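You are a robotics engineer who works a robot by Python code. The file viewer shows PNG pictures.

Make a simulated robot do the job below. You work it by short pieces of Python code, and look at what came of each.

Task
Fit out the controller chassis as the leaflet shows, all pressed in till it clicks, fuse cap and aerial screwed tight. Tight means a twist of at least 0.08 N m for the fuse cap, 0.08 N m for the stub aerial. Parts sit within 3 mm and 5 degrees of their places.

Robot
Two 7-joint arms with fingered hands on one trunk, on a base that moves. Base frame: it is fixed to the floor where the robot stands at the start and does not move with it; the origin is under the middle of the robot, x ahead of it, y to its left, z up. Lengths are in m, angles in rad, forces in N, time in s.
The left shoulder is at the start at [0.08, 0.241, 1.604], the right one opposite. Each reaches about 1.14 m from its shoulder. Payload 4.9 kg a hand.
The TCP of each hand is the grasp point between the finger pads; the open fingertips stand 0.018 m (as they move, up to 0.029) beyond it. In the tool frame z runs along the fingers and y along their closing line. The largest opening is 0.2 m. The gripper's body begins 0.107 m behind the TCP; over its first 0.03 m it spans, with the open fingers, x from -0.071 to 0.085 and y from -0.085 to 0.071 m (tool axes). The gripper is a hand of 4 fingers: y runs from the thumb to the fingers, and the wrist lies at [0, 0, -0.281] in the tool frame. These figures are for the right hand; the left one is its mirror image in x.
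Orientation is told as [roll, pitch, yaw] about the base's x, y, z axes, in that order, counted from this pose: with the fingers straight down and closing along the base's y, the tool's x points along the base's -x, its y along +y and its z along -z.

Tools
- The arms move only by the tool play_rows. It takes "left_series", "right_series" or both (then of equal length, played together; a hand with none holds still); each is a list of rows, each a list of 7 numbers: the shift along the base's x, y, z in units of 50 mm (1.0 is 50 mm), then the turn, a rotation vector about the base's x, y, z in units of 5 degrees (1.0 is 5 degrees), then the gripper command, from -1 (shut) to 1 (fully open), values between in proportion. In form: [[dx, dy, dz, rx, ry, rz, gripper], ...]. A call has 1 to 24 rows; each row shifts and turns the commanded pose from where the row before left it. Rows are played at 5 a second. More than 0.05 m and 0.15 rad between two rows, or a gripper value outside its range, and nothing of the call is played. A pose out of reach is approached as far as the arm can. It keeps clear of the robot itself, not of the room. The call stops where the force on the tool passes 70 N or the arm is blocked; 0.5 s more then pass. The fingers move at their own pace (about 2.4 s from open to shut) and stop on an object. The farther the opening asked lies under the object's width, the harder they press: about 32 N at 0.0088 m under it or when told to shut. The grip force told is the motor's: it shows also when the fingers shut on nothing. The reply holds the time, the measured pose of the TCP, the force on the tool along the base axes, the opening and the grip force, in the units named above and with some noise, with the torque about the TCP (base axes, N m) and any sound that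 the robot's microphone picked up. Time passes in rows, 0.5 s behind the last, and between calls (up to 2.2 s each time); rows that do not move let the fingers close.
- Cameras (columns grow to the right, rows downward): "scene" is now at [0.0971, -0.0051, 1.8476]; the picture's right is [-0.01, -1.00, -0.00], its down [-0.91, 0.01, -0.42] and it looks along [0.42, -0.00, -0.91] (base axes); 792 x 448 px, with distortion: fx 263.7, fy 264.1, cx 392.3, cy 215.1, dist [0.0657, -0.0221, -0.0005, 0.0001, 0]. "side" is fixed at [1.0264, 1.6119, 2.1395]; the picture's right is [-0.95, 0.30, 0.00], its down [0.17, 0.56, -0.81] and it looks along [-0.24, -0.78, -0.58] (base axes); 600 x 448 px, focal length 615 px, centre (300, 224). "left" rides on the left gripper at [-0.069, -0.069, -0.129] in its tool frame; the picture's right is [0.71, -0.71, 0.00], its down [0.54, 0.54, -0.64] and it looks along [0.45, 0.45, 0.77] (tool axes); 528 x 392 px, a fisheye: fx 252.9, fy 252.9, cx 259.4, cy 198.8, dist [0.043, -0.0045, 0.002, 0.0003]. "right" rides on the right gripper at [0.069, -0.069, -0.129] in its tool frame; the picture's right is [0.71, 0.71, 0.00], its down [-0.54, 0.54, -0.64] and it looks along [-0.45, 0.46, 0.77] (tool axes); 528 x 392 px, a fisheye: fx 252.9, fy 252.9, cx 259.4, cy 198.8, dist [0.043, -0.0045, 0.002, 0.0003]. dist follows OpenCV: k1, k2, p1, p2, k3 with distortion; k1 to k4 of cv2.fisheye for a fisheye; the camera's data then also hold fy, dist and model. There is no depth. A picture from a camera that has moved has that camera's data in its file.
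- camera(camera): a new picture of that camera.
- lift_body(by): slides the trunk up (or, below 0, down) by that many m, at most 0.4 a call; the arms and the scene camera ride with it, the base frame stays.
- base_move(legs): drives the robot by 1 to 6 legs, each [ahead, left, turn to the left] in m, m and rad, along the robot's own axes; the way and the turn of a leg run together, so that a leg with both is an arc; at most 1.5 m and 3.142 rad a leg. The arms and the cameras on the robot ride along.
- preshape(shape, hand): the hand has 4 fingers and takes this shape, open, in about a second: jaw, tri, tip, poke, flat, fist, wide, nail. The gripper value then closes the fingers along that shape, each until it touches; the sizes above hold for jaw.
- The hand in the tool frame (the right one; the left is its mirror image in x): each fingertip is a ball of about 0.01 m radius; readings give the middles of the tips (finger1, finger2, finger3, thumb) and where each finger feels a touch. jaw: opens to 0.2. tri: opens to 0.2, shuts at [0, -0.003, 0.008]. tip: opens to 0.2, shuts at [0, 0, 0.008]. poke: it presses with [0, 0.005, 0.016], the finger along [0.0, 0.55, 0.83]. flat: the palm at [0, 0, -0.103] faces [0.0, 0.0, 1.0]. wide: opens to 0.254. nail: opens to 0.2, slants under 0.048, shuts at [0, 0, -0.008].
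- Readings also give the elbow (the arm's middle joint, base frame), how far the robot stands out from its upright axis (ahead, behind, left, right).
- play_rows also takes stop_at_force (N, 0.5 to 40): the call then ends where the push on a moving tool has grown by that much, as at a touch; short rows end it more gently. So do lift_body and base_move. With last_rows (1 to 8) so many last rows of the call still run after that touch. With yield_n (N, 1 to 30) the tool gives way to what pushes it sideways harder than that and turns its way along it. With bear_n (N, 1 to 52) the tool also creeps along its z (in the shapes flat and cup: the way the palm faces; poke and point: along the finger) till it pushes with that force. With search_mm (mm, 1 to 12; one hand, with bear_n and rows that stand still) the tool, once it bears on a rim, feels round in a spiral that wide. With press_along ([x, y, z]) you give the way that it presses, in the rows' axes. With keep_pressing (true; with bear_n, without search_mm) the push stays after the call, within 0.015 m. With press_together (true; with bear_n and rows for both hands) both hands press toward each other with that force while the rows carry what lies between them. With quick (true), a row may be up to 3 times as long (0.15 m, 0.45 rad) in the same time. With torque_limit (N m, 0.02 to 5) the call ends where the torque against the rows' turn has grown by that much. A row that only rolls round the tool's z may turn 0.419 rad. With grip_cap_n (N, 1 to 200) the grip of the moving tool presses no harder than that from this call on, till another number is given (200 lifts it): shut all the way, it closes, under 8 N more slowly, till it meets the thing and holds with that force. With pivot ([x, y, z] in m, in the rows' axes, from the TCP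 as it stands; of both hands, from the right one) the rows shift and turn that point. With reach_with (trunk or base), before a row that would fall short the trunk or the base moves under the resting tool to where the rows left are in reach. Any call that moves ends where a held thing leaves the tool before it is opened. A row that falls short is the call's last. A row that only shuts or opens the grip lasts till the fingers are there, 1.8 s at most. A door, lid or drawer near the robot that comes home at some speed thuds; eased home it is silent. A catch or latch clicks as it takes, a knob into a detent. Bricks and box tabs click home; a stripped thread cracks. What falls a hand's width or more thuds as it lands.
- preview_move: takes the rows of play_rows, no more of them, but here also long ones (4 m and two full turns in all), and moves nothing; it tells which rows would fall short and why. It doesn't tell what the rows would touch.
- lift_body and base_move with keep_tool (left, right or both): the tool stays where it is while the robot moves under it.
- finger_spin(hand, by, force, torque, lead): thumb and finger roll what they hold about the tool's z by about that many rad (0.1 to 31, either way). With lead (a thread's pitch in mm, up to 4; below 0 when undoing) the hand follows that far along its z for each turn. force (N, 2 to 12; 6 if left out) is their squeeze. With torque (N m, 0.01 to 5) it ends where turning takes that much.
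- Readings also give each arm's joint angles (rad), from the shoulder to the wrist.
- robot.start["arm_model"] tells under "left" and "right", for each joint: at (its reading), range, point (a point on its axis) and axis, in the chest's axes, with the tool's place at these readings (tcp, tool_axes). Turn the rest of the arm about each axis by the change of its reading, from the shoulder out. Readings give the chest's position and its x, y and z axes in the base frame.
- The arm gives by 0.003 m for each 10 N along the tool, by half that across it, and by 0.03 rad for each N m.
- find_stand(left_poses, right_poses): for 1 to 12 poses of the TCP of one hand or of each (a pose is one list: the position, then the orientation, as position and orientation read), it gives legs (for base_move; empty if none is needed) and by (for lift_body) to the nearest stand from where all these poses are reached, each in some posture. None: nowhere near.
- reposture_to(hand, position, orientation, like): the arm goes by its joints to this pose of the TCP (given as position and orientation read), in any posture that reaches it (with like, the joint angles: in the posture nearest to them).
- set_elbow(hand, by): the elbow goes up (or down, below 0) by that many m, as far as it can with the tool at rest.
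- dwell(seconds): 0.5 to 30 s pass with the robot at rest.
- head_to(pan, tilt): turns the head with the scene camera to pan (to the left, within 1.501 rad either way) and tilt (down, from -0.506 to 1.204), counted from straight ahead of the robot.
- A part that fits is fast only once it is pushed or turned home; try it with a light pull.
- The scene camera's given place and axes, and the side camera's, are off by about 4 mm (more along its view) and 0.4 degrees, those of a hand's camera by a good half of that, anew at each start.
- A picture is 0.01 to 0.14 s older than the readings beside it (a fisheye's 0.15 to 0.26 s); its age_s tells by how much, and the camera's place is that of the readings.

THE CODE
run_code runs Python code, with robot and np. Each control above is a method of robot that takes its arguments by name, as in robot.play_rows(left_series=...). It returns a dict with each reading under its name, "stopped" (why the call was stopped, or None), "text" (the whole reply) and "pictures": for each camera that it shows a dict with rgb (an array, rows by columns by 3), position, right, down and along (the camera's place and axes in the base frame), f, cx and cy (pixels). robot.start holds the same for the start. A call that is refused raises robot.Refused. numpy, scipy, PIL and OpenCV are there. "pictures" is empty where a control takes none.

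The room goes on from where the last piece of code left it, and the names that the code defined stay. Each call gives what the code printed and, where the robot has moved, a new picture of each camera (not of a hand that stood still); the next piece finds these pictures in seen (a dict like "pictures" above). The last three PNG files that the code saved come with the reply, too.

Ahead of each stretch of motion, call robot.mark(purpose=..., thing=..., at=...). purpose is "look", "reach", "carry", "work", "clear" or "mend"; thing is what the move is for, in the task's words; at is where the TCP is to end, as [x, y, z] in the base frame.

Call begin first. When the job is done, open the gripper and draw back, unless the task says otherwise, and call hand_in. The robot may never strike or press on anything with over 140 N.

Request:
begin()

```text
The code runs in /workdir/runs/start0.
time_s: 0.0
left_position: [0.5848, -0.0533, 1.0634]
left_orientation: [0.003, 0.001, 0.001]
left_contact_force: [0.4, 0.5, -0.3]
left_torque: [0.0, 0.02, 0.02]
left_opening: 0.1998
left_finger_force: 0.0
left_shape: jaw
left_fingertips: [[-0.1096, -0.0003, 0.009], [-0.0006, 0.11, 0.0079], [0.11, 0.0005, 0.0082], [0.0001, -0.1092, 0.0077]]
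left_joint angles: [-0.143, 0.384, -0.497, 1.682, 0.199, -2.014, 2.265]
left_elbow: [0.2785, 0.1923, 1.202]
right_position: [0.5058, -0.6581, 1.0572]
right_orientation: [0.0, 0.002, -0.001]
right_contact_force: [0.6, 0.7, 0.2]
right_torque: [-0.02, -0.01, 0.01]
right_opening: 0.1999
right_finger_force: 0.1
right_shape: jaw
right_fingertips: [[0.1096, 0.0006, 0.0076], [0.0003, 0.1092, 0.0074], [-0.1091, -0.0004, 0.0079], [-0.0002, -0.1093, 0.0081]]
right_joint angles: [1.497, 0.562, -1.028, 1.641, 0.504, -1.908, -1.936]
right_elbow: [0.1337, -0.4935, 1.2385]
trunk travel left (down, up): [-0.622, 0.218]
robot x, y, heading: [-0.0007, -0.0032, -0.005]
stands out: [0.706, 0.3, 0.325, 0.779]
chest position: [0.0058, -0.0042, 1.6039]
chest axes: [[1.0, 0.0, -0.0033], [0.0, 1.0, 0.0024], [0.0033, -0.0024, 1.0]]
head pan, tilt: [-0.01, 1.138]
at 0 s; pictures: scene, right, left, side
```

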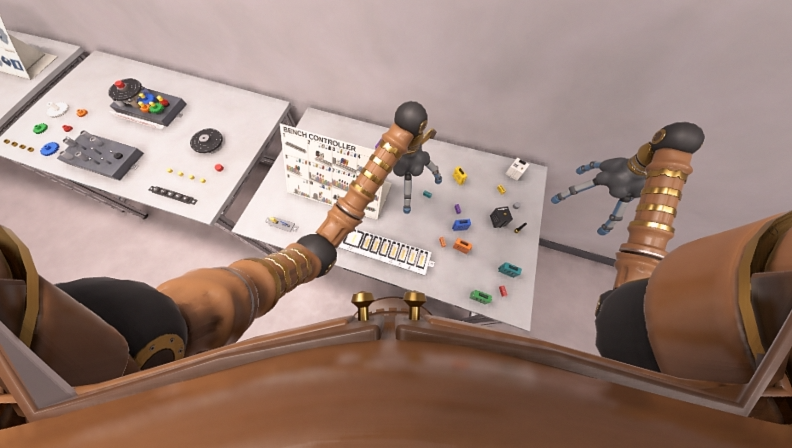

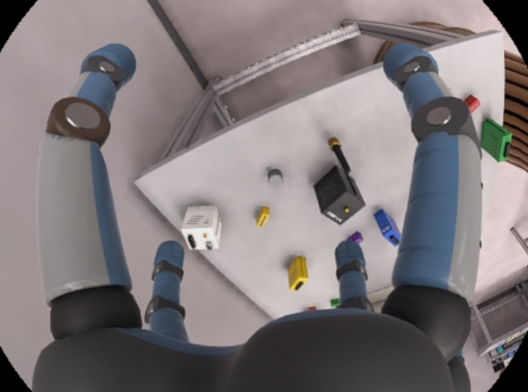

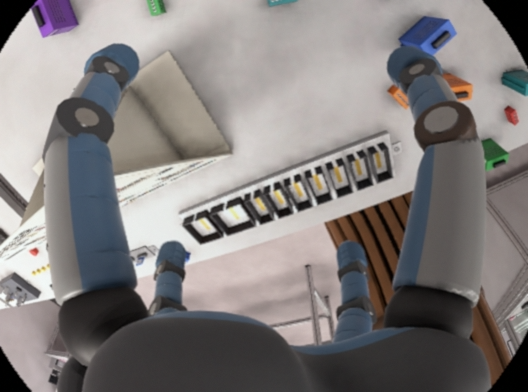

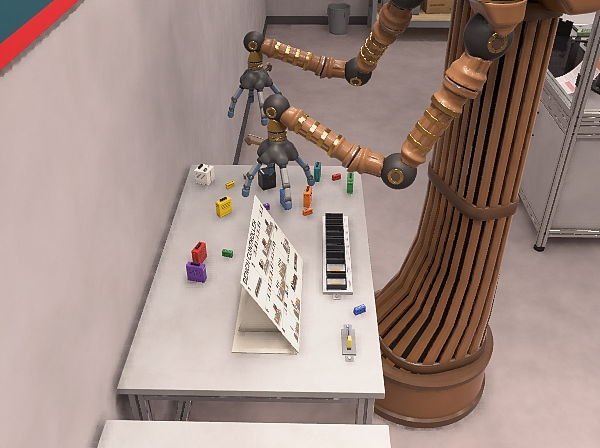

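```python
import numpy as np, cv2
from PIL import Image
S=robot.start
print(S.keys())
for k,p in S['pictures'].items():
    print(k,{a:(b if a!='rgb' else b.shape) for a,b in p.items()})
def crop(p,box,sc,name):
    im=Image.fromarray(p['rgb'] if isinstance(p,dict) else p).crop(box)
    im=im.resize((int(im.width*sc),int(im.height*sc)),Image.LANCZOS); im.save(name); return im
crop(S['pictures']['scene'],(230,90,570,340),4,'a.png')
crop(S['pictures']['side'],(150,130,400,400),4,'b.png')
print(S['arm_model'])
```

```text
dict_keys(['stopped', 'text', 'time_s', 'left_position', 'left_orientation', 'left_contact_force', 'left_torque', 'left_opening', 'left_finger_force', 'left_shape', 'left_fingertips', 'left_joint angles', 'left_elbow', 'right_position', 'right_orientation', 'right_contact_force', 'right_torque', 'right_opening', 'right_finger_force', 'right_shape', 'right_fingertips', 'right_joint angles', 'right_elbow', 'trunk travel left (down, up)', 'robot x, y, heading', 'stands out', 'chest position', 'chest axes', 'head pan, tilt', 'pictures', 'arm_model'])
scene {'position': array([ 0.0971, -0.0051,  1.8476]), 'right': array([-0.0107, -0.9999, -0.0024]), 'down': array([-0.9093,  0.0107, -0.416 ]), 'along': array([ 0.416 , -0.0023, -0.9093]), 'f': 263.7, 'cx': 392.3, 'cy': 215.1, 'fy': 264.1, 'dist': array([ 0.0657, -0.0221, -0.0005,  0.0001,  0.    ]), 'model': 'radial', 'age_s': 0.034, 'rgb': (448, 792, 3)}
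right {'position': array([ 0.4364, -0.7288,  1.1854]), 'right': array([-7.077e-01,  7.065e-01,  1.000e-04]), 'down': array([0.5416, 0.5423, 0.6423]), 'along': array([ 0.4537,  0.4546, -0.7665]), 'f': 252.9, 'cx': 259.4, 'cy': 198.8, 'fy': 252.9, 'dist': array([ 0.043 , -0.0045,  0.002 ,  0.0003]), 'model': 'fisheye', 'age_s': 0.178, 'rgb': (392, 528, 3)}
left {'position': array([ 0.656 , -0.1233,  1.1915]), 'right': array([-0.7079, -0.7064, -0.001 ]), 'down': array([-0.5409,  0.5412,  0.6438]), 'along': array([-0.4542,  0.4563, -0.7651]), 'f': 252.9, 'cx': 259.4, 'cy': 198.8, 'fy': 252.9, 'dist': array([ 0.043 , -0.0045,  0.002 ,  0.0003]), 'model': 'fisheye', 'age_s': 0.172, 'rgb': (392, 528, 3)}
side {'position': array([1.0264, 1.6119, 2.1395]), 'right': array([-0.9542,  0.2991,  0.    ]), 'down': array([ 0.1741,  0.5555, -0.8131]), 'along': array([-0.2432, -0.7758, -0.5822]), 'f': 615.4, 'cx': 300.0, 'cy': 224.0, 'age_s': 0.08, 'rgb': (448, 600, 3)}
{'left': {'at': [-0.14277, 0.38432, -0.4969, 1.6832, 0.19897, -2.01446, 2.26631], 'range': [[-1.8675, 1.8675], [-1.15192, 2.16421], [-2.56563, 2.56563], [0.03491, 2.56563], [-2.86234, 2.86234], [-2.00713, 2.00713], [-3.00197, 3.00197]], 'point': [[0.0743, 0.2451, 0.1101], [0.0747, 0.2448, -0.0002], [0.1249, 0.2374, -0.1244], [0.2725, 0.1957, -0.4004], [0.3827, 0.1144, -0.3794], [0.5767, -0.0476, -0.2573], [0.577, -0.0478, -0.3273]], 'axis': [[-0.0033, 0.0024, 1.0], [-0.1423, -0.9898, 0.0019], [-0.3742, 0.0556, 0.9257], [-0.5619, -0.8077, -0.1786], [-0.6911, 0.577, -0.4352], [-0.6406, -0.7679, -0.0007], [-0.0055, 0.0036, 1.0]], 'slides': [False, False, False, False, False, False, False], 'tcp': [0.5782, -0.0486, -0.538], 'tool_axes': [[-1.0, -0.0002, -0.0055], [-0.0002, 1.0, -0.0036], [0.0055, -0.0036, -1.0]]}, 'right': {'at':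 [1.49749, 0.56165, -1.02835, 1.64009, 0.50388, -1.90782, -1.93505], 'range': [[-1.8675, 1.8675], [-1.15192, 2.16421], [-2.56563, 2.56563], [0.03491, 2.56563], [-2.86234, 2.86234], [-2.00713, 2.00713], [-3.00197, 3.00197]], 'point': [[0.0743, -0.2368, 0.1113], [0.0747, -0.2371, 0.001], [0.0803, -0.3086, -0.1124], [0.13, -0.491, -0.3653], [0.2506, -0.5582, -0.355], [0.4976, -0.6522, -0.2605], [0.498, -0.6524, -0.3304]], 'axis': [[0.0033, -0.0024, -1.0], [-0.9973, -0.0733, -0.0031], [0.0418, -0.5333, -0.8449], [-0.4633, -0.7596, 0.4565], [0.8802, -0.3345, 0.3367], [-0.356, -0.9345, 0.002], [0.0052, -0.0041, -1.0]], 'slides': [False, False, False, False, False, False, False], 'tcp': [0.4991, -0.6533, -0.5412], 'tool_axes': [[-1.0, -0.0003, -0.0052], [-0.0003, 1.0, -0.0041], [0.0052, -0.0041, -1.0]]}}
at 0 s; pictures: a.png, b.png
```

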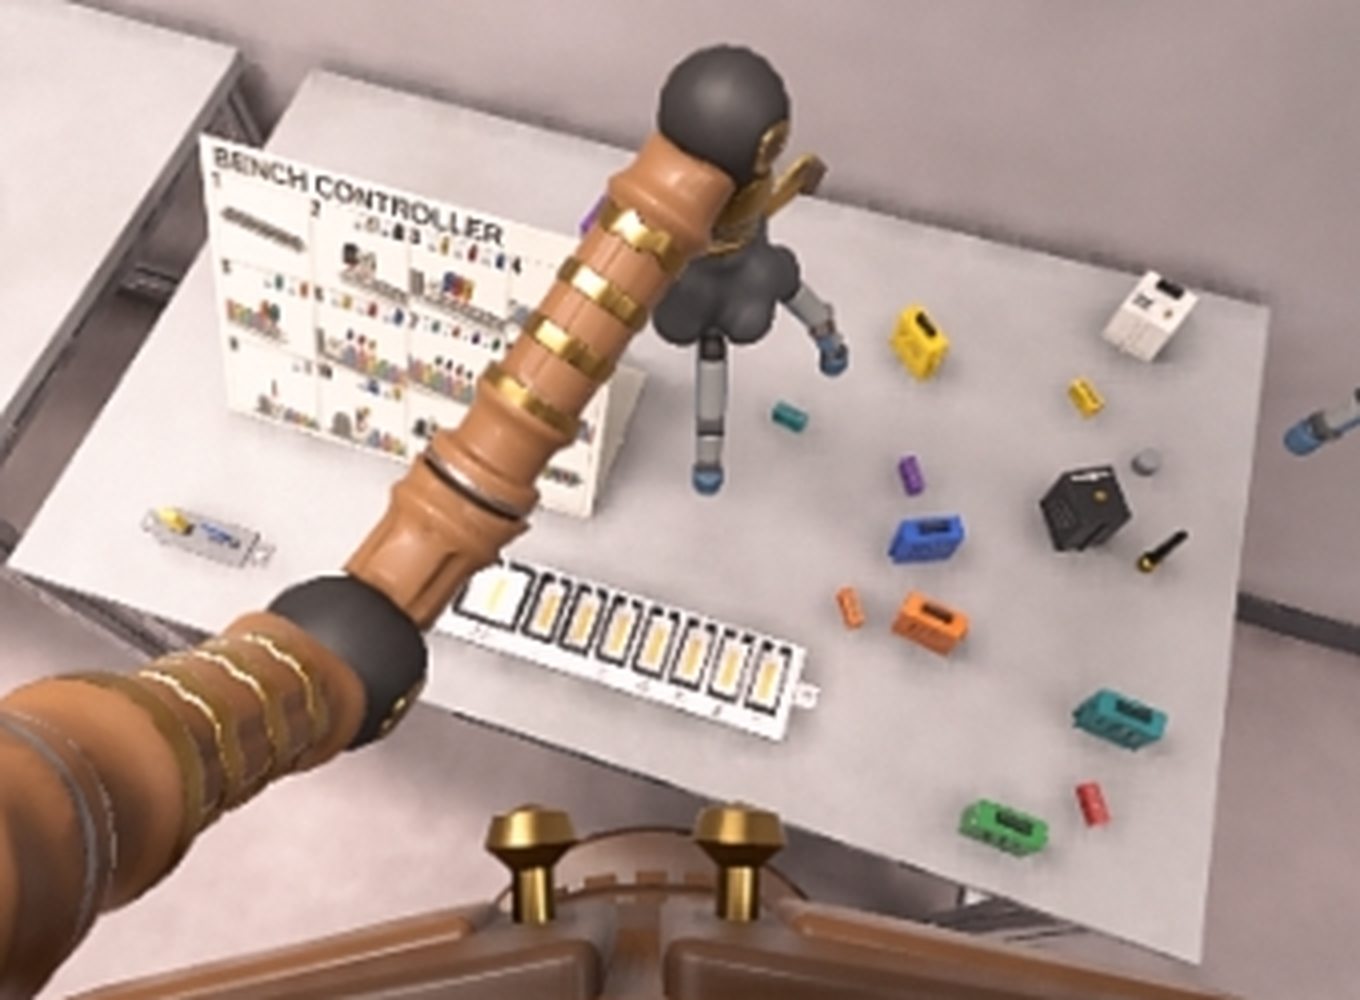

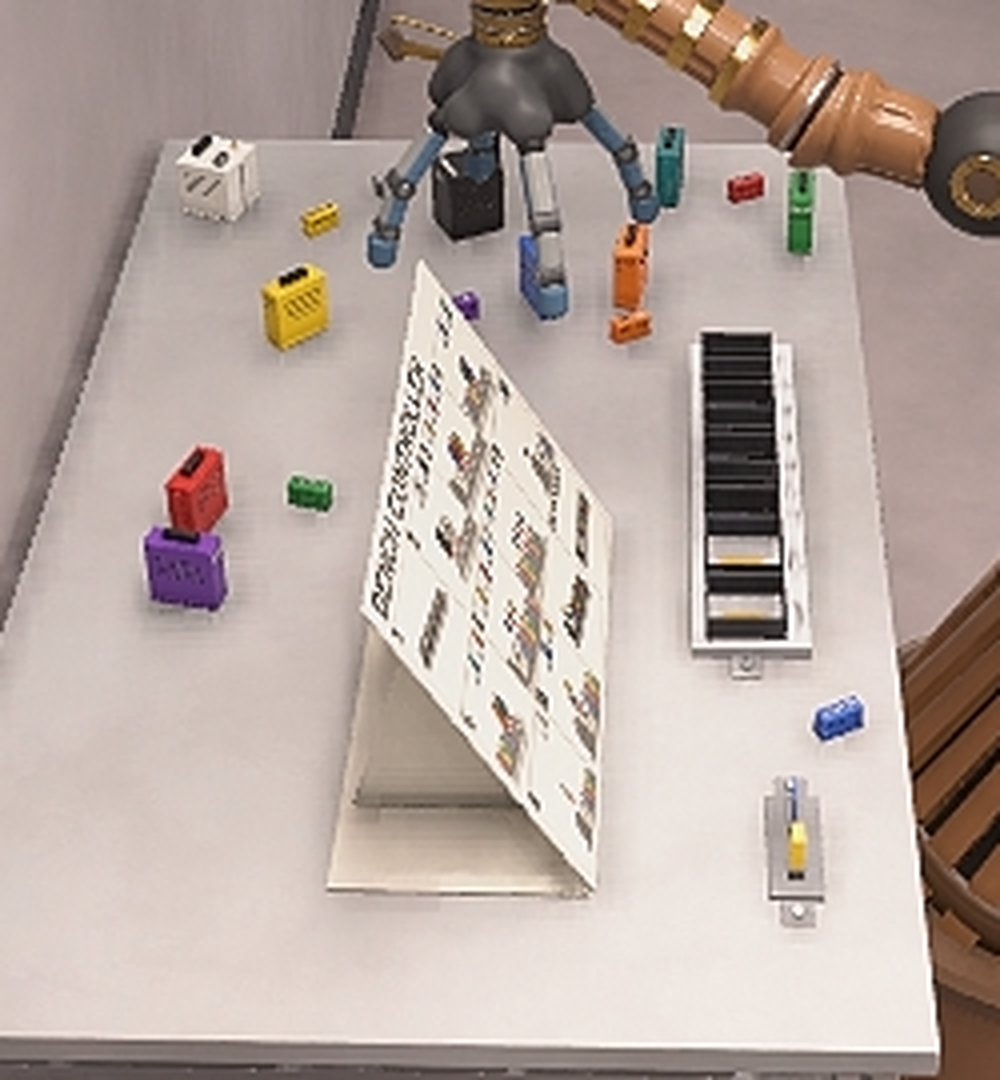

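```python
from scipy.spatial.transform import Rotation as Rot
def ray(p,uv):
    uv=np.array(uv,float).reshape(-1,1,2)
    K=np.array([[p['f'],0,p['cx']],[0,p.get('fy',p['f']),p['cy']],[0,0,1]])
    m=p.get('model')
    if m=='fisheye': n=cv2.fisheye.undistortPoints(uv,K,np.array(p['dist'],float).reshape(4,1))
    elif m=='radial': n=cv2.undistortPointsIter(uv,K,np.array(p['dist'],float),None,None,(3,50,1e-9))
    else: n=cv2.undistortPoints(uv,K,None)
    n=n.reshape(-1,2)
    d=n[:,:1]*p['right']+n[:,1:]*p['down']+p['along']
    d/=np.linalg.norm(d,axis=1,keepdims=True)
    return d[0] if len(d)==1 else d
def proj(p,X):
    X=np.array(X,float); one=X.ndim==1; X=X.reshape(-1,3)
    Rm=np.array([p['right'],p['down'],p['along']]); c=(X-p['position'])@Rm.T
    m=p.get('model'); fy=p.get('fy',p['f'])
    if m=='fisheye':
        r=np.hypot(c[:,0],c[:,1]); th=np.arctan2(r,c[:,2]); k=p['dist']
        td=th*(1+k[0]*th**2+k[1]*th**4+k[2]*th**6+k[3]*th**8); s=td/np.maximum(r,1e-12)
        x,y=c[:,0]*s,c[:,1]*s
    else:
        x,y=c[:,0]/c[:,2],c[:,1]/c[:,2]
        if m=='radial':
            k1,k2,p1,p2,k3=p['dist']; r2=x*x+y*y; g=1+k1*r2+k2*r2**2+k3*r2**3
            x,y=x*g+2*p1*x*y+p2*(r2+2*x*x), y*g+p1*(r2+2*y*y)+2*p2*x*y
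    o=np.stack([x*p['f']+p['cx'],y*fy+p['cy']],1)
    return o[0] if one else o
def onz(p,uv,z):
    d=ray(p,uv); 
    if d.ndim==1: return p['position']+d*(z-p['position'][2])/d[2]
    return p['position']+d*((z-p['position'][2])/d[:,2])[:,None]
def tri(*obs):
    A=np.zeros((3,3));b=np.zeros(3)
    for p,uv in obs:
        d=ray(p,uv);M=np.eye(3)-np.outer(d,d);A+=M;b+=M@p['position']
    X=np.linalg.solve(A,b)
    return X,[np.round(proj(p,X)-uv,1) for p,uv in obs]
np.set_printoptions(precision=4,suppress=True,linewidth=160)
P0=S['pictures']
sc=lambda x,y:np.array([230+x/4-.5,90+y/4-.5]); sd=lambda x,y:np.array([150+x/4-.5,130+y/4-.5])
for n,a,b in [('table far right',(1270,308),(165,141)),('table near right',(1200,962),(838,143)),('table near left',(6,567),(940,1045)),
  ('leaf top left',(200,135),(361,610)),('leaf bot left',(228,411),(597,890)),('leaf bot right',(592,518),(612,520)),('chassis near right',(781,740),(790,345)),('chassis far right',(805,648),(692,345)),
  ('yellow top',(925,322),(293,275)),('green top',(1015,822),(802,180))]:
    print(n,*tri((P0['scene'],sc(*a)),(P0['side'],sd(*b))))
print('leaf top right',onz(P0['side'],sd(420,260),1.0))
```

```text
table far right [ 0.7929 -0.7079  0.822 ] [array([-1.2,  1.5]), array([-1.3, -1.3])]
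table near right [ 0.1152 -0.4767  0.8257] [array([-0.7,  1.5]), array([-1.2, -0.4])]
table near left [0.4955 0.6524 0.8253] [array([-1. ,  1.1]), array([-2. , -0.3])]
leaf top left [0.8165 0.4067 1.0885] [array([-0.5,  1. ]), array([-1.4, -0.8])]
leaf bot left [0.6729 0.4563 0.83  ] [array([-0.7,  1. ]), array([-1.7, -0.6])]
leaf bot right [0.5382 0.0589 0.8297] [array([-1. ,  1.6]), array([-2.1, -0.9])]
chassis near right [ 0.3047 -0.1254  0.8378] [array([-0.7,  1.3]), array([-1.4, -0.5])]
chassis far right [ 0.3926 -0.1535  0.8387] [array([-0.9,  1.6]), array([-1.8, -0.8])]
yellow top [ 0.7334 -0.2975  0.8951] [array([-1. ,  1.5]), array([-1.5, -1.2])]
green top [ 0.222  -0.3154  0.8921] [array([-0.8,  1.5]), array([-1.4, -0.5])]
leaf top right [ 0.6467 -0.1177  1.    ]
at 0 s; pictures: none, as the robot has not moved
```

```python
R0=np.diag([-1.,1,-1])
ST={'last':S}
def upd(r):
    if 'left_position' in r: ST['last']=r
    return r
def pose(h,r=None):
    r=r or ST['last']
    return np.array(r[h+'_position'],float), Rot.from_euler('xyz',r[h+'_orientation']).as_matrix()@R0
def Rz(a): return Rot.from_euler('z',a).as_matrix()
def down(yaw): return Rz(yaw)@R0
def eul(R): return Rot.from_matrix(R@R0.T).as_euler('xyz')
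ang=np.radians(-18.7); U=np.array([np.cos(ang),np.sin(ang),0]); V=np.array([-np.sin(ang),np.cos(ang),0]); Z=np.array([0,0,1.])
def uvz(X): X=np.array(X); return np.stack([X@U,X@V,X@Z],-1)
def W(u,v,z): return u*U+v*V+z*Z
def mkrows(poses,grips):
    rows=[]
    for i in range(1,len(poses)):
        d=(poses[i][0]-poses[i-1][0])/0.05
        w=np.degrees(Rot.from_matrix(poses[i][1]@poses[i-1][1].T).as_rotvec())/5
        g=grips if np.isscalar(grips) else grips[i-1]
        rows.append([*map(float,d),*map(float,w),float(g)])
    return rows
def interp(a,b,n,ease=False):
    rv=Rot.from_matrix(b[1]@a[1].T).as_rotvec(); out=[]
    for i in range(1,n+1):
        t=i/n
        out.append((a[0]+(b[0]-a[0])*t,Rot.from_rotvec(rv*t).as_matrix()@a[1]))
    return out
def nsteps(a,b,ds=0.045,dr=0.14):
    return int(max(1,np.ceil(np.linalg.norm(b[0]-a[0])/ds),np.ceil(np.linalg.norm(Rot.from_matrix(b[1]@a[1].T).as_rotvec())/dr)))
LB=np.array([0.6055,0.2576,0.83]); Ls=np.cos(np.radians(30.4))*Z+np.sin(np.radians(30.4))*U; Ln=np.cross(Ls,V)
print('normal',Ln)
LC=LB+0.14*Ls
def lookpose(dv,dist=0.205,ds=0.05,pitch=18):
    z=np.cos(np.radians(pitch))*U-np.sin(np.radians(pitch))*Z
    c=np.sin(np.radians(pitch))*U+np.cos(np.radians(pitch))*Z
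    # left cam offset dir = (-x-y)/sqrt2
    s=np.cross(z,c)
    x=(-c+s)/np.sqrt(2); y=np.cross(z,x)
    R=np.stack([x,y,z],1)
    cam=LC+dv*V+dist*Ln+ds*Ls
    return cam-R@np.array([-0.069,-0.069,-0.129]),R
tips=np.array([[.11,0,.008],[0,.11,.008],[-.11,0,.008],[0,-.11,.008]])
A=lookpose(-0.10); B=lookpose(0.10)
print(A[0],eul(A[1]),A[1]@np.array([-1,-1,0.])/1.414)
a=pose('left'); mid=(W(0.46,0.24,1.05),interp(a,A,2)[0][1])
path=[a]+interp(a,mid,5)+interp(mid,A,5)
for p,R in path+[B]:
    T=p+tips@R.T
    print(uvz(p),'leaf clear',((T-LB)@Ln-0.01).round(3),'zmin',T[:,2].min().round(3))
rows=mkrows(path+interp(A,B,5),1)
print(robot.preview_move(left_series=rows)['text'])
```

```text
normal [-0.817   0.2765  0.506 ]
[0.5847 0.1591 0.9649] [-1.1401 -0.7376  0.9447] [ 0.2927 -0.0991  0.9512]
[0.571  0.137  1.0634] leaf clear [ 0.125  0.066 -0.055  0.004] zmin 1.055
[0.5488 0.1576 1.0607] leaf clear [ 0.134  0.082 -0.03   0.022] zmin 1.041
[0.5266 0.1782 1.058 ] leaf clear [ 0.142  0.097 -0.004  0.041] zmin 1.028
[0.5044 0.1988 1.0554] leaf clear [0.149 0.112 0.023 0.061] zmin 1.015
[0.4822 0.2194 1.0527] leaf clear [0.156 0.125 0.051 0.082] zmin 1.003
[0.46 0.24 1.05] leaf clear [0.162 0.138 0.079 0.104] zmin 0.992
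[0.4686 0.2596 1.033 ] leaf clear [0.134 0.116 0.075 0.093] zmin 0.968
[0.4771 0.2793 1.016 ] leaf clear [0.106 0.093 0.07  0.083] zmin 0.946
[0.4857 0.2989 0.999 ] leaf clear [0.078 0.07  0.066 0.074] zmin 0.925
[0.4942 0.3185 0.982 ] leaf clear [0.051 0.047 0.062 0.065] zmin 0.906
[0.5028 0.3381 0.9649] leaf clear [0.024 0.024 0.057 0.057] zmin 0.888
[0.5028 0.5381 0.9649] leaf clear [0.024 0.024 0.057 0.057] zmin 0.888
every row is in reach
left fingertips at the last pose, as now bent (base frame): [[0.703, 0.412, 1.036], [0.658, 0.428, 0.888], [0.608, 0.281, 0.888], [0.653, 0.265, 1.036]]
at 0 s; pictures: scene, side
```

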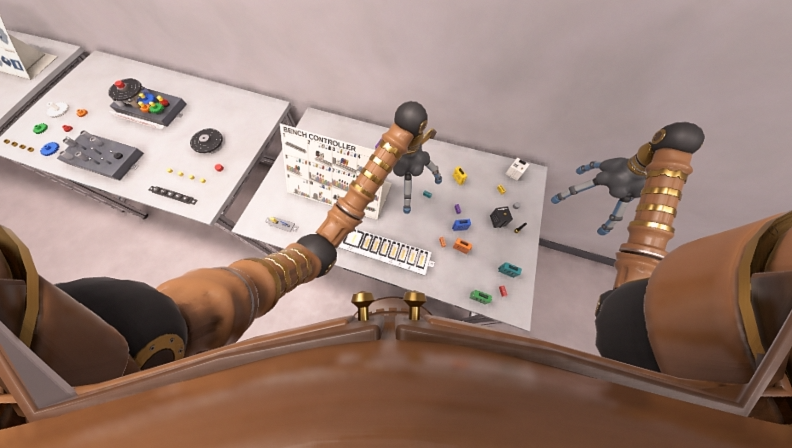

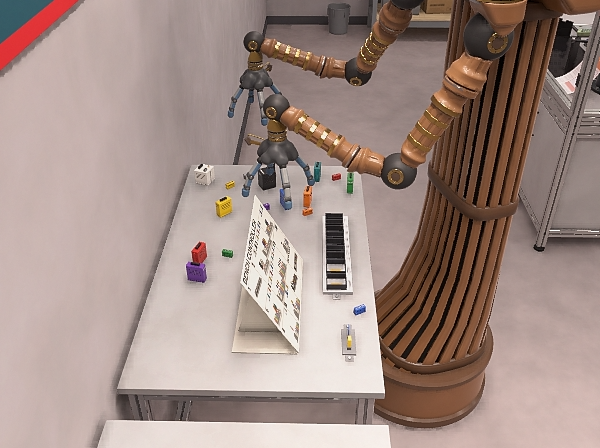

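```python
A=lookpose(-0.10,0.21); B=lookpose(0.10,0.21)
mid=(W(0.45,0.20,1.05),interp(a,A,2)[0][1])
path=[a]+interp(a,mid,6)+interp(mid,A,6)
for p,R in path:
    T=p+tips@R.T
    print(((T-LB)@Ln-0.01).round(3),(T@V).round(3))
robot.mark(purpose='look',thing='leaflet',at=A[0].tolist())
r=upd(robot.play_rows(left_series=mkrows(path,1)))
print(r['text'])
def shot(c):
    return robot.camera(camera=c)['pictures'][c]
def avg(c,n=4):
    ps=[shot(c) for i in range(n)]
    p=dict(ps[-1]); p['rgb']=np.mean([q['rgb'].astype(float) for q in ps],0).round().astype(np.uint8)
    for k in ('position','right','down','along'): p[k]=np.mean([q[k] for q in ps],0)
    return p
LA=avg('left',6)
def warp(p,O,ex,ey,w,h,res,name=None):
    gx,gy=np.meshgrid((np.arange(int(w/res))+.5)*res,(np.arange(int(h/res))+.5)*res)
    X=O+gx.reshape(-1,1)*ex+gy.reshape(-1,1)*ey
    uv=proj(p,X).reshape(*gx.shape,2).astype(np.float32)
    im=cv2.remap(p['rgb'],uv[...,0],uv[...,1],cv2.INTER_LANCZOS4)
    if name: Image.fromarray(im).save(name)
    return im
LTL=LB+0.21*V+0.30*Ls
_=warp(LA,LTL,-V,-Ls,0.43,0.31,0.0003,'a.png')
```

```text
[ 0.125  0.066 -0.055  0.004] [0.102 0.241 0.172 0.033]
[ 0.134  0.081 -0.033  0.02 ] [0.108 0.25  0.186 0.044]
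[ 0.142  0.095 -0.01   0.037] [0.115 0.259 0.2   0.056]
[0.15  0.109 0.014 0.055] [0.122 0.268 0.214 0.068]
[0.157 0.122 0.038 0.073] [0.128 0.276 0.229 0.081]
[0.164 0.134 0.063 0.092] [0.135 0.284 0.243 0.093]
[0.171 0.146 0.088 0.112] [0.142 0.293 0.257 0.106]
[0.147 0.128 0.083 0.103] [0.161 0.313 0.284 0.132]
[0.123 0.108 0.079 0.094] [0.18  0.334 0.311 0.157]
[0.099 0.089 0.075 0.085] [0.2   0.354 0.337 0.183]
[0.075 0.069 0.071 0.077] [0.22  0.375 0.364 0.209]
[0.052 0.049 0.066 0.069] [0.24  0.395 0.39  0.235]
[0.029 0.029 0.062 0.062] [0.26  0.416 0.416 0.26 ]
time_s: 3.2
left_position: [0.5793, 0.1616, 0.967]
left_orientation: [-1.141, -0.74, 0.941]
left_contact_force: [-0.7, -0.1, -0.2]
left_torque: [0.01, 0.02, 0.0]
left_opening: 0.1998
left_finger_force: 0.1
left_shape: jaw
left_fingertips: [[-0.1096, -0.0003, 0.009], [-0.0006, 0.11, 0.0079], [0.11, 0.0005, 0.0082], [0.0001, -0.1092, 0.0077]]
left_joint angles: [-0.311, -0.445, 0.185, 1.791, 1.19, -0.218, 1.194]
left_elbow: [-0.0659, 0.2948, 1.1845]
right_position: [0.5056, -0.658, 1.057]
right_orientation: [0.002, 0.002, -0.001]
right_contact_force: [0.4, 0.0, 0.5]
right_torque: [0.02, -0.01, 0.06]
right_opening: 0.1999
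right_finger_force: 0.2
right_shape: jaw
right_fingertips: [[0.1096, 0.0006, 0.0076], [0.0003, 0.1092, 0.0074], [-0.1091, -0.0004, 0.0079], [-0.0002, -0.1093, 0.0081]]
right_joint angles: [1.492, 0.565, -1.026, 1.63, 0.506, -1.904, -1.936]
right_elbow: [0.134, -0.4947, 1.2376]
left joints allow a turn about the tool's z of: [6.283, -1.92]
trunk travel left (down, up): [-0.622, 0.218]
robot x, y, heading: [-0.0007, -0.0032, -0.005]
stands out: [0.648, 0.3, 0.358, 0.779]
chest position: [0.004, -0.0027, 1.6036]
chest axes: [[1.0, 0.0, -0.0019], [0.0, 1.0, 0.0015], [0.0019, -0.0015, 1.0]]
head pan, tilt: [-0.01, 1.138]
at 3 s; pictures: scene, left, side, a.png
```

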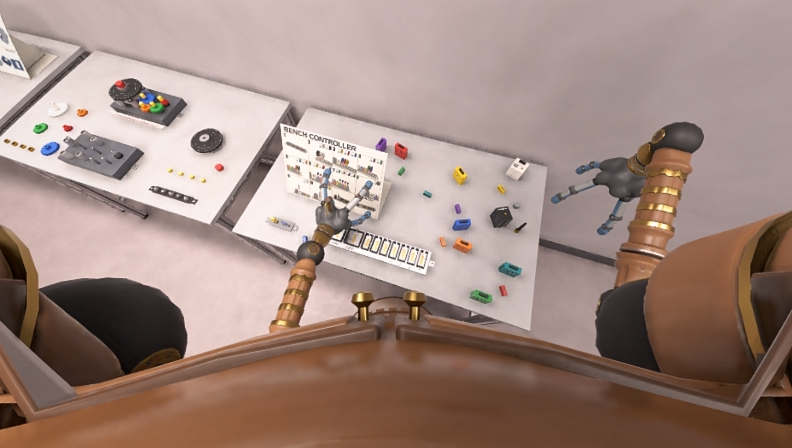

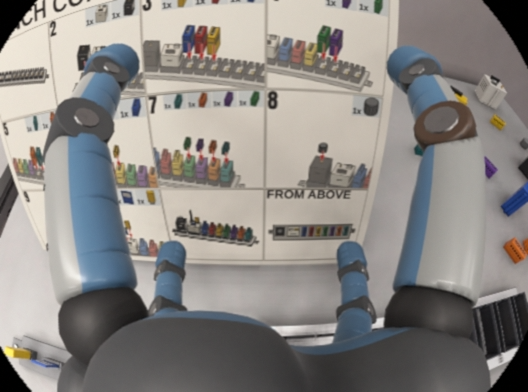

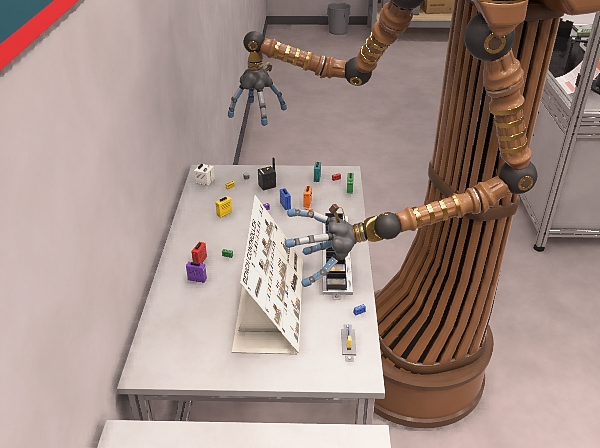

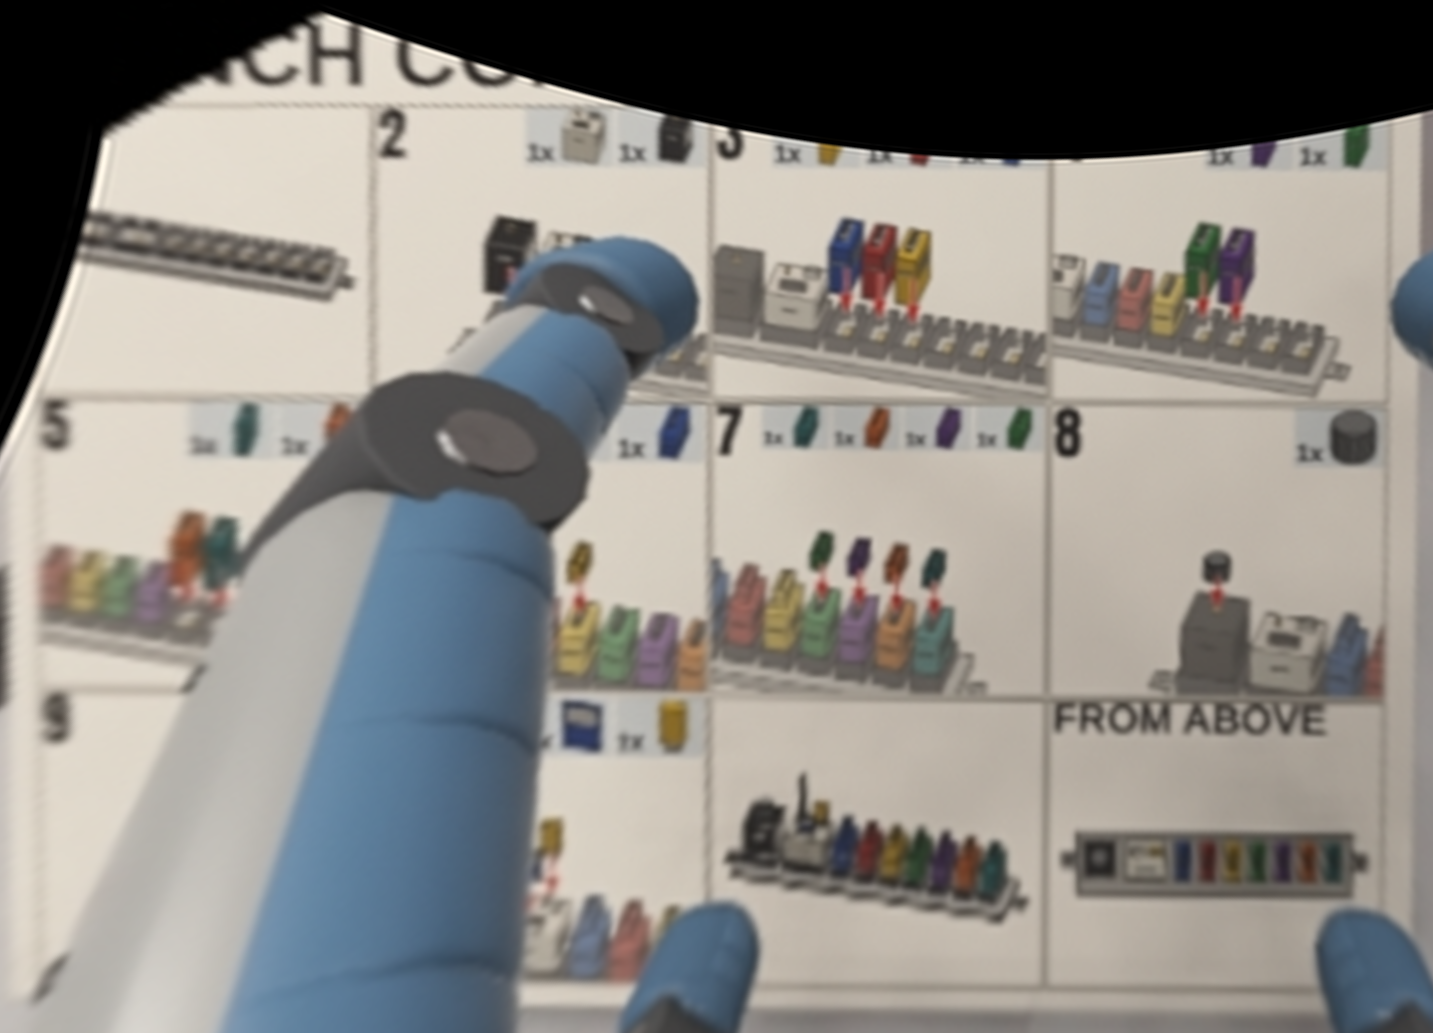

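```python
B=lookpose(0.095,0.205,0.04)
a=pose('left')
robot.mark(purpose='look',thing='leaflet',at=B[0].tolist())
r=upd(robot.play_rows(left_series=mkrows([a]+interp(a,B,5),1)))
print(r['left_position'],r['stopped'])
LBp=avg('left',8)
_=warp(LBp,LTL-0.025*Ls,-V,-Ls,0.23,0.28,0.0002,'a.png')
_=warp(LA,LTL-0.2*V-0.12*Ls,-V,-Ls,0.22,0.17,0.00015,'b.png')
```

```text
[0.6418, 0.3438, 0.9537] None
at 5 s; pictures: scene, left, side, a.png, b.png
```

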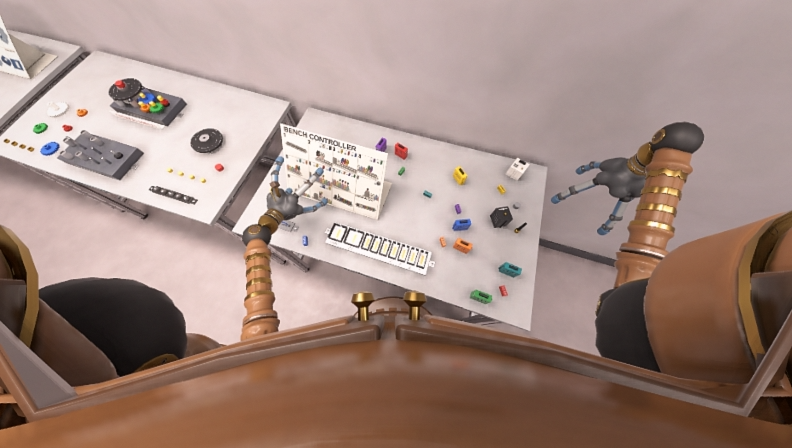

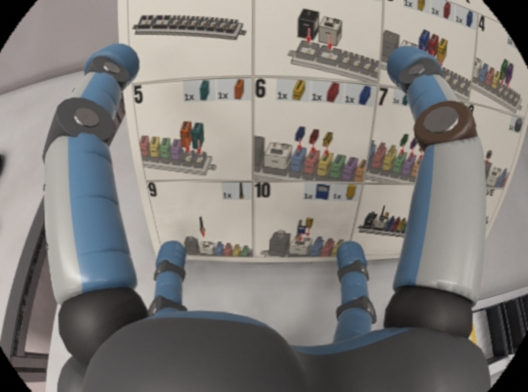

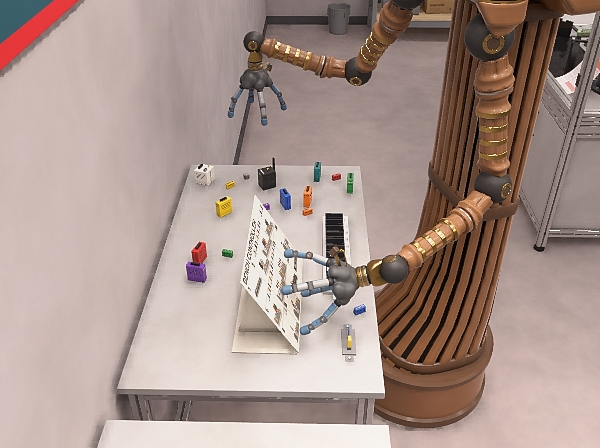

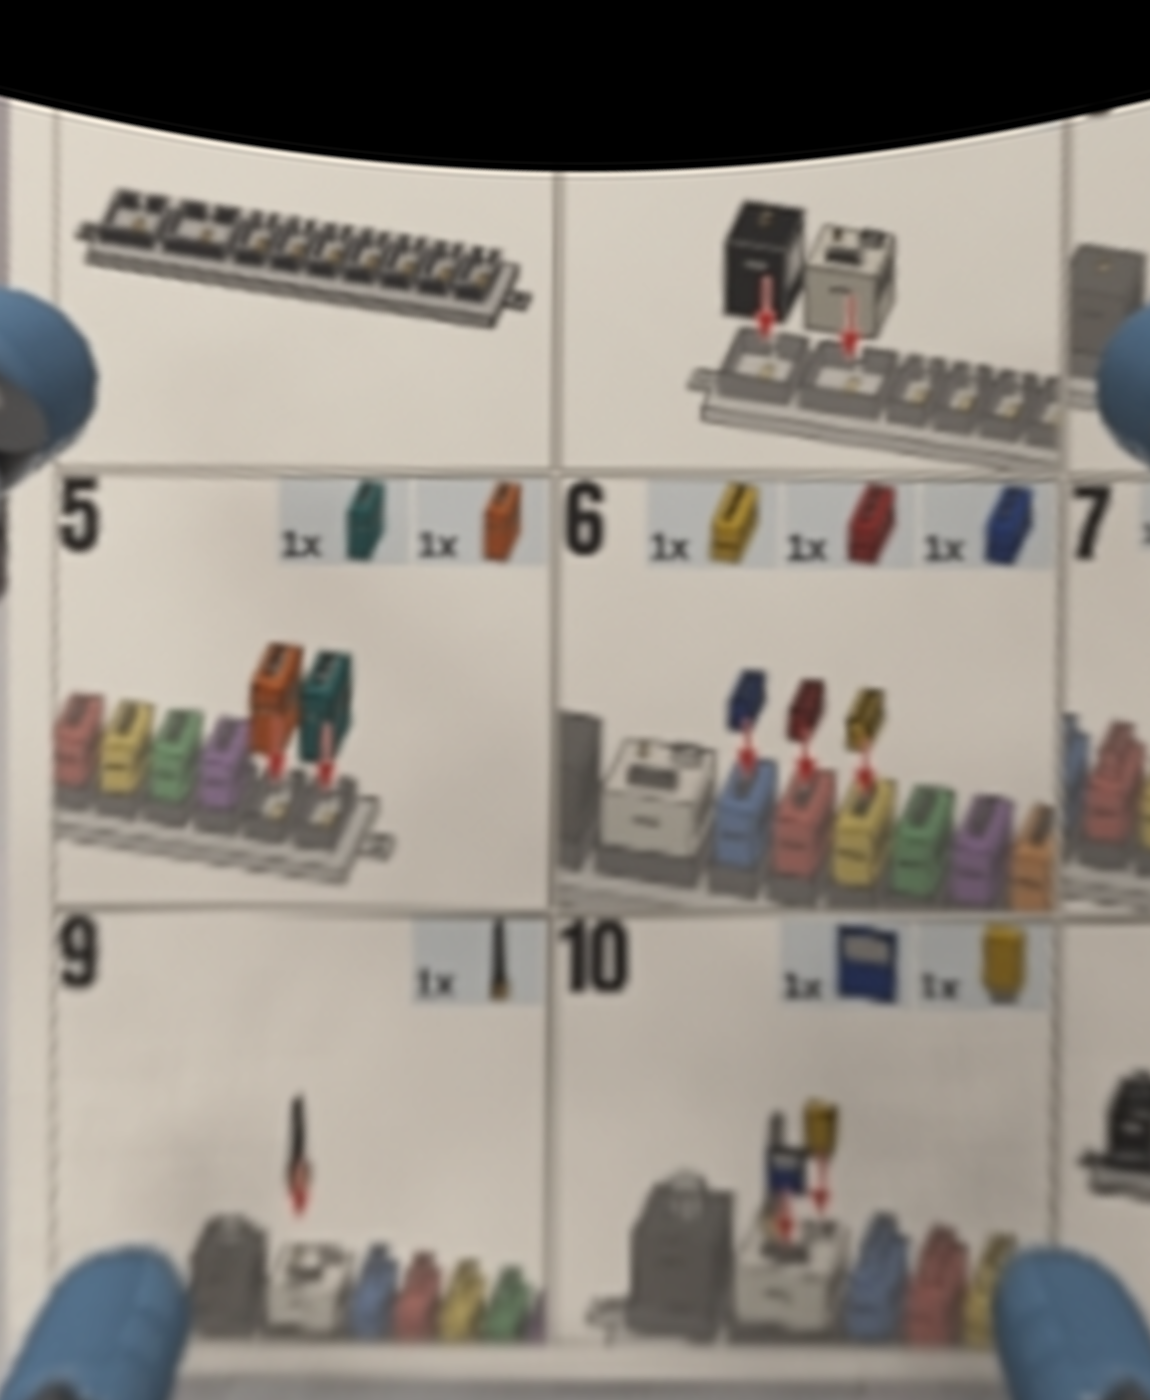

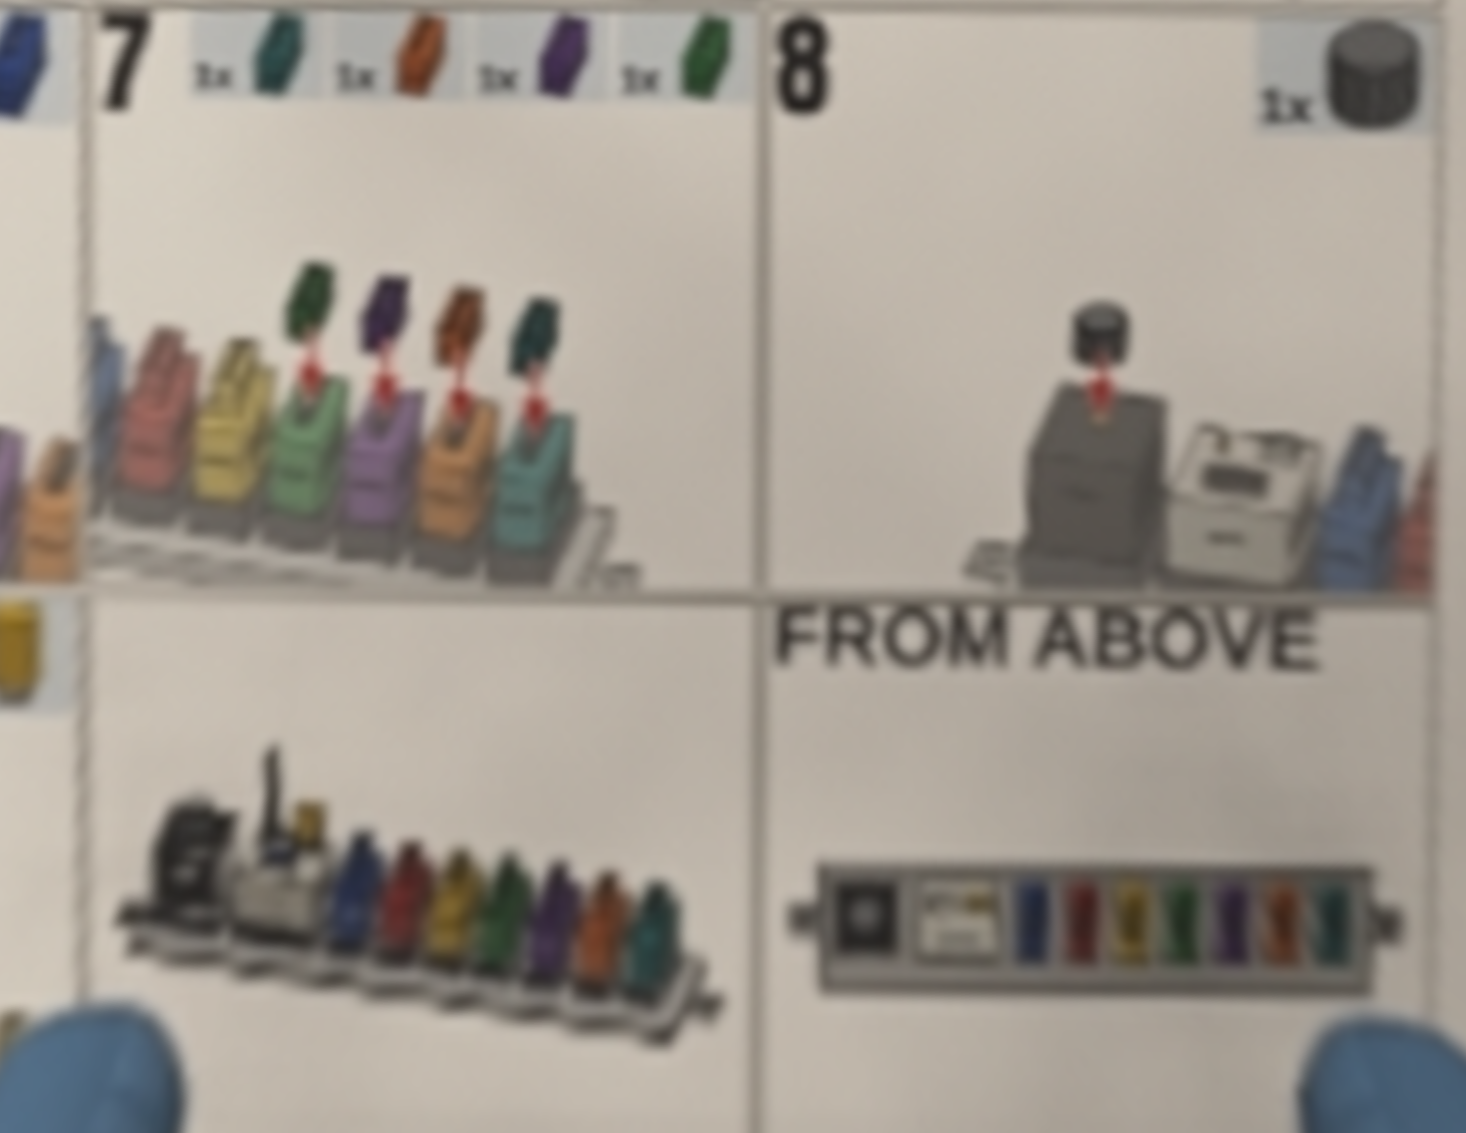

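```python
SC1=avg('scene',12); SD1=avg('side',12); RT1=avg('right',8)
def top(p,u0,u1,v0,v1,z,res,name=None,grid=0.05):
    im=warp(p,W(u1,v1,z),-V,-U,v1-v0,u1-u0,res)
    im=np.ascontiguousarray(im)
    if grid:
        for u in np.arange(np.ceil(u0/grid)*grid,u1,grid):
            y=int((u1-u)/res); cv2.line(im,(0,y),(12,y),(255,0,0),1); cv2.putText(im,'%.3f'%u,(14,y+4),0,0.4,(255,0,0),1)
        for v in np.arange(np.ceil(v0/grid)*grid,v1,grid):
            x=int((v1-v)/res); cv2.line(im,(x,0),(x,12),(255,0,0),1); cv2.putText(im,'%.3f'%v,(x-20,24),0,0.4,(255,0,0),1)
    if name: Image.fromarray(im).save(name)
    return im
_=top(SC1,0.22,1.0,-0.45,0.8,0.825,0.0008,'a.png')
crop(SD1,(180,150,380,290),7,'b.png')
crop(RT1,(170,90,528,320),4,'c.png')
```

```text
at 5 s; pictures: a.png, b.png, c.png
```

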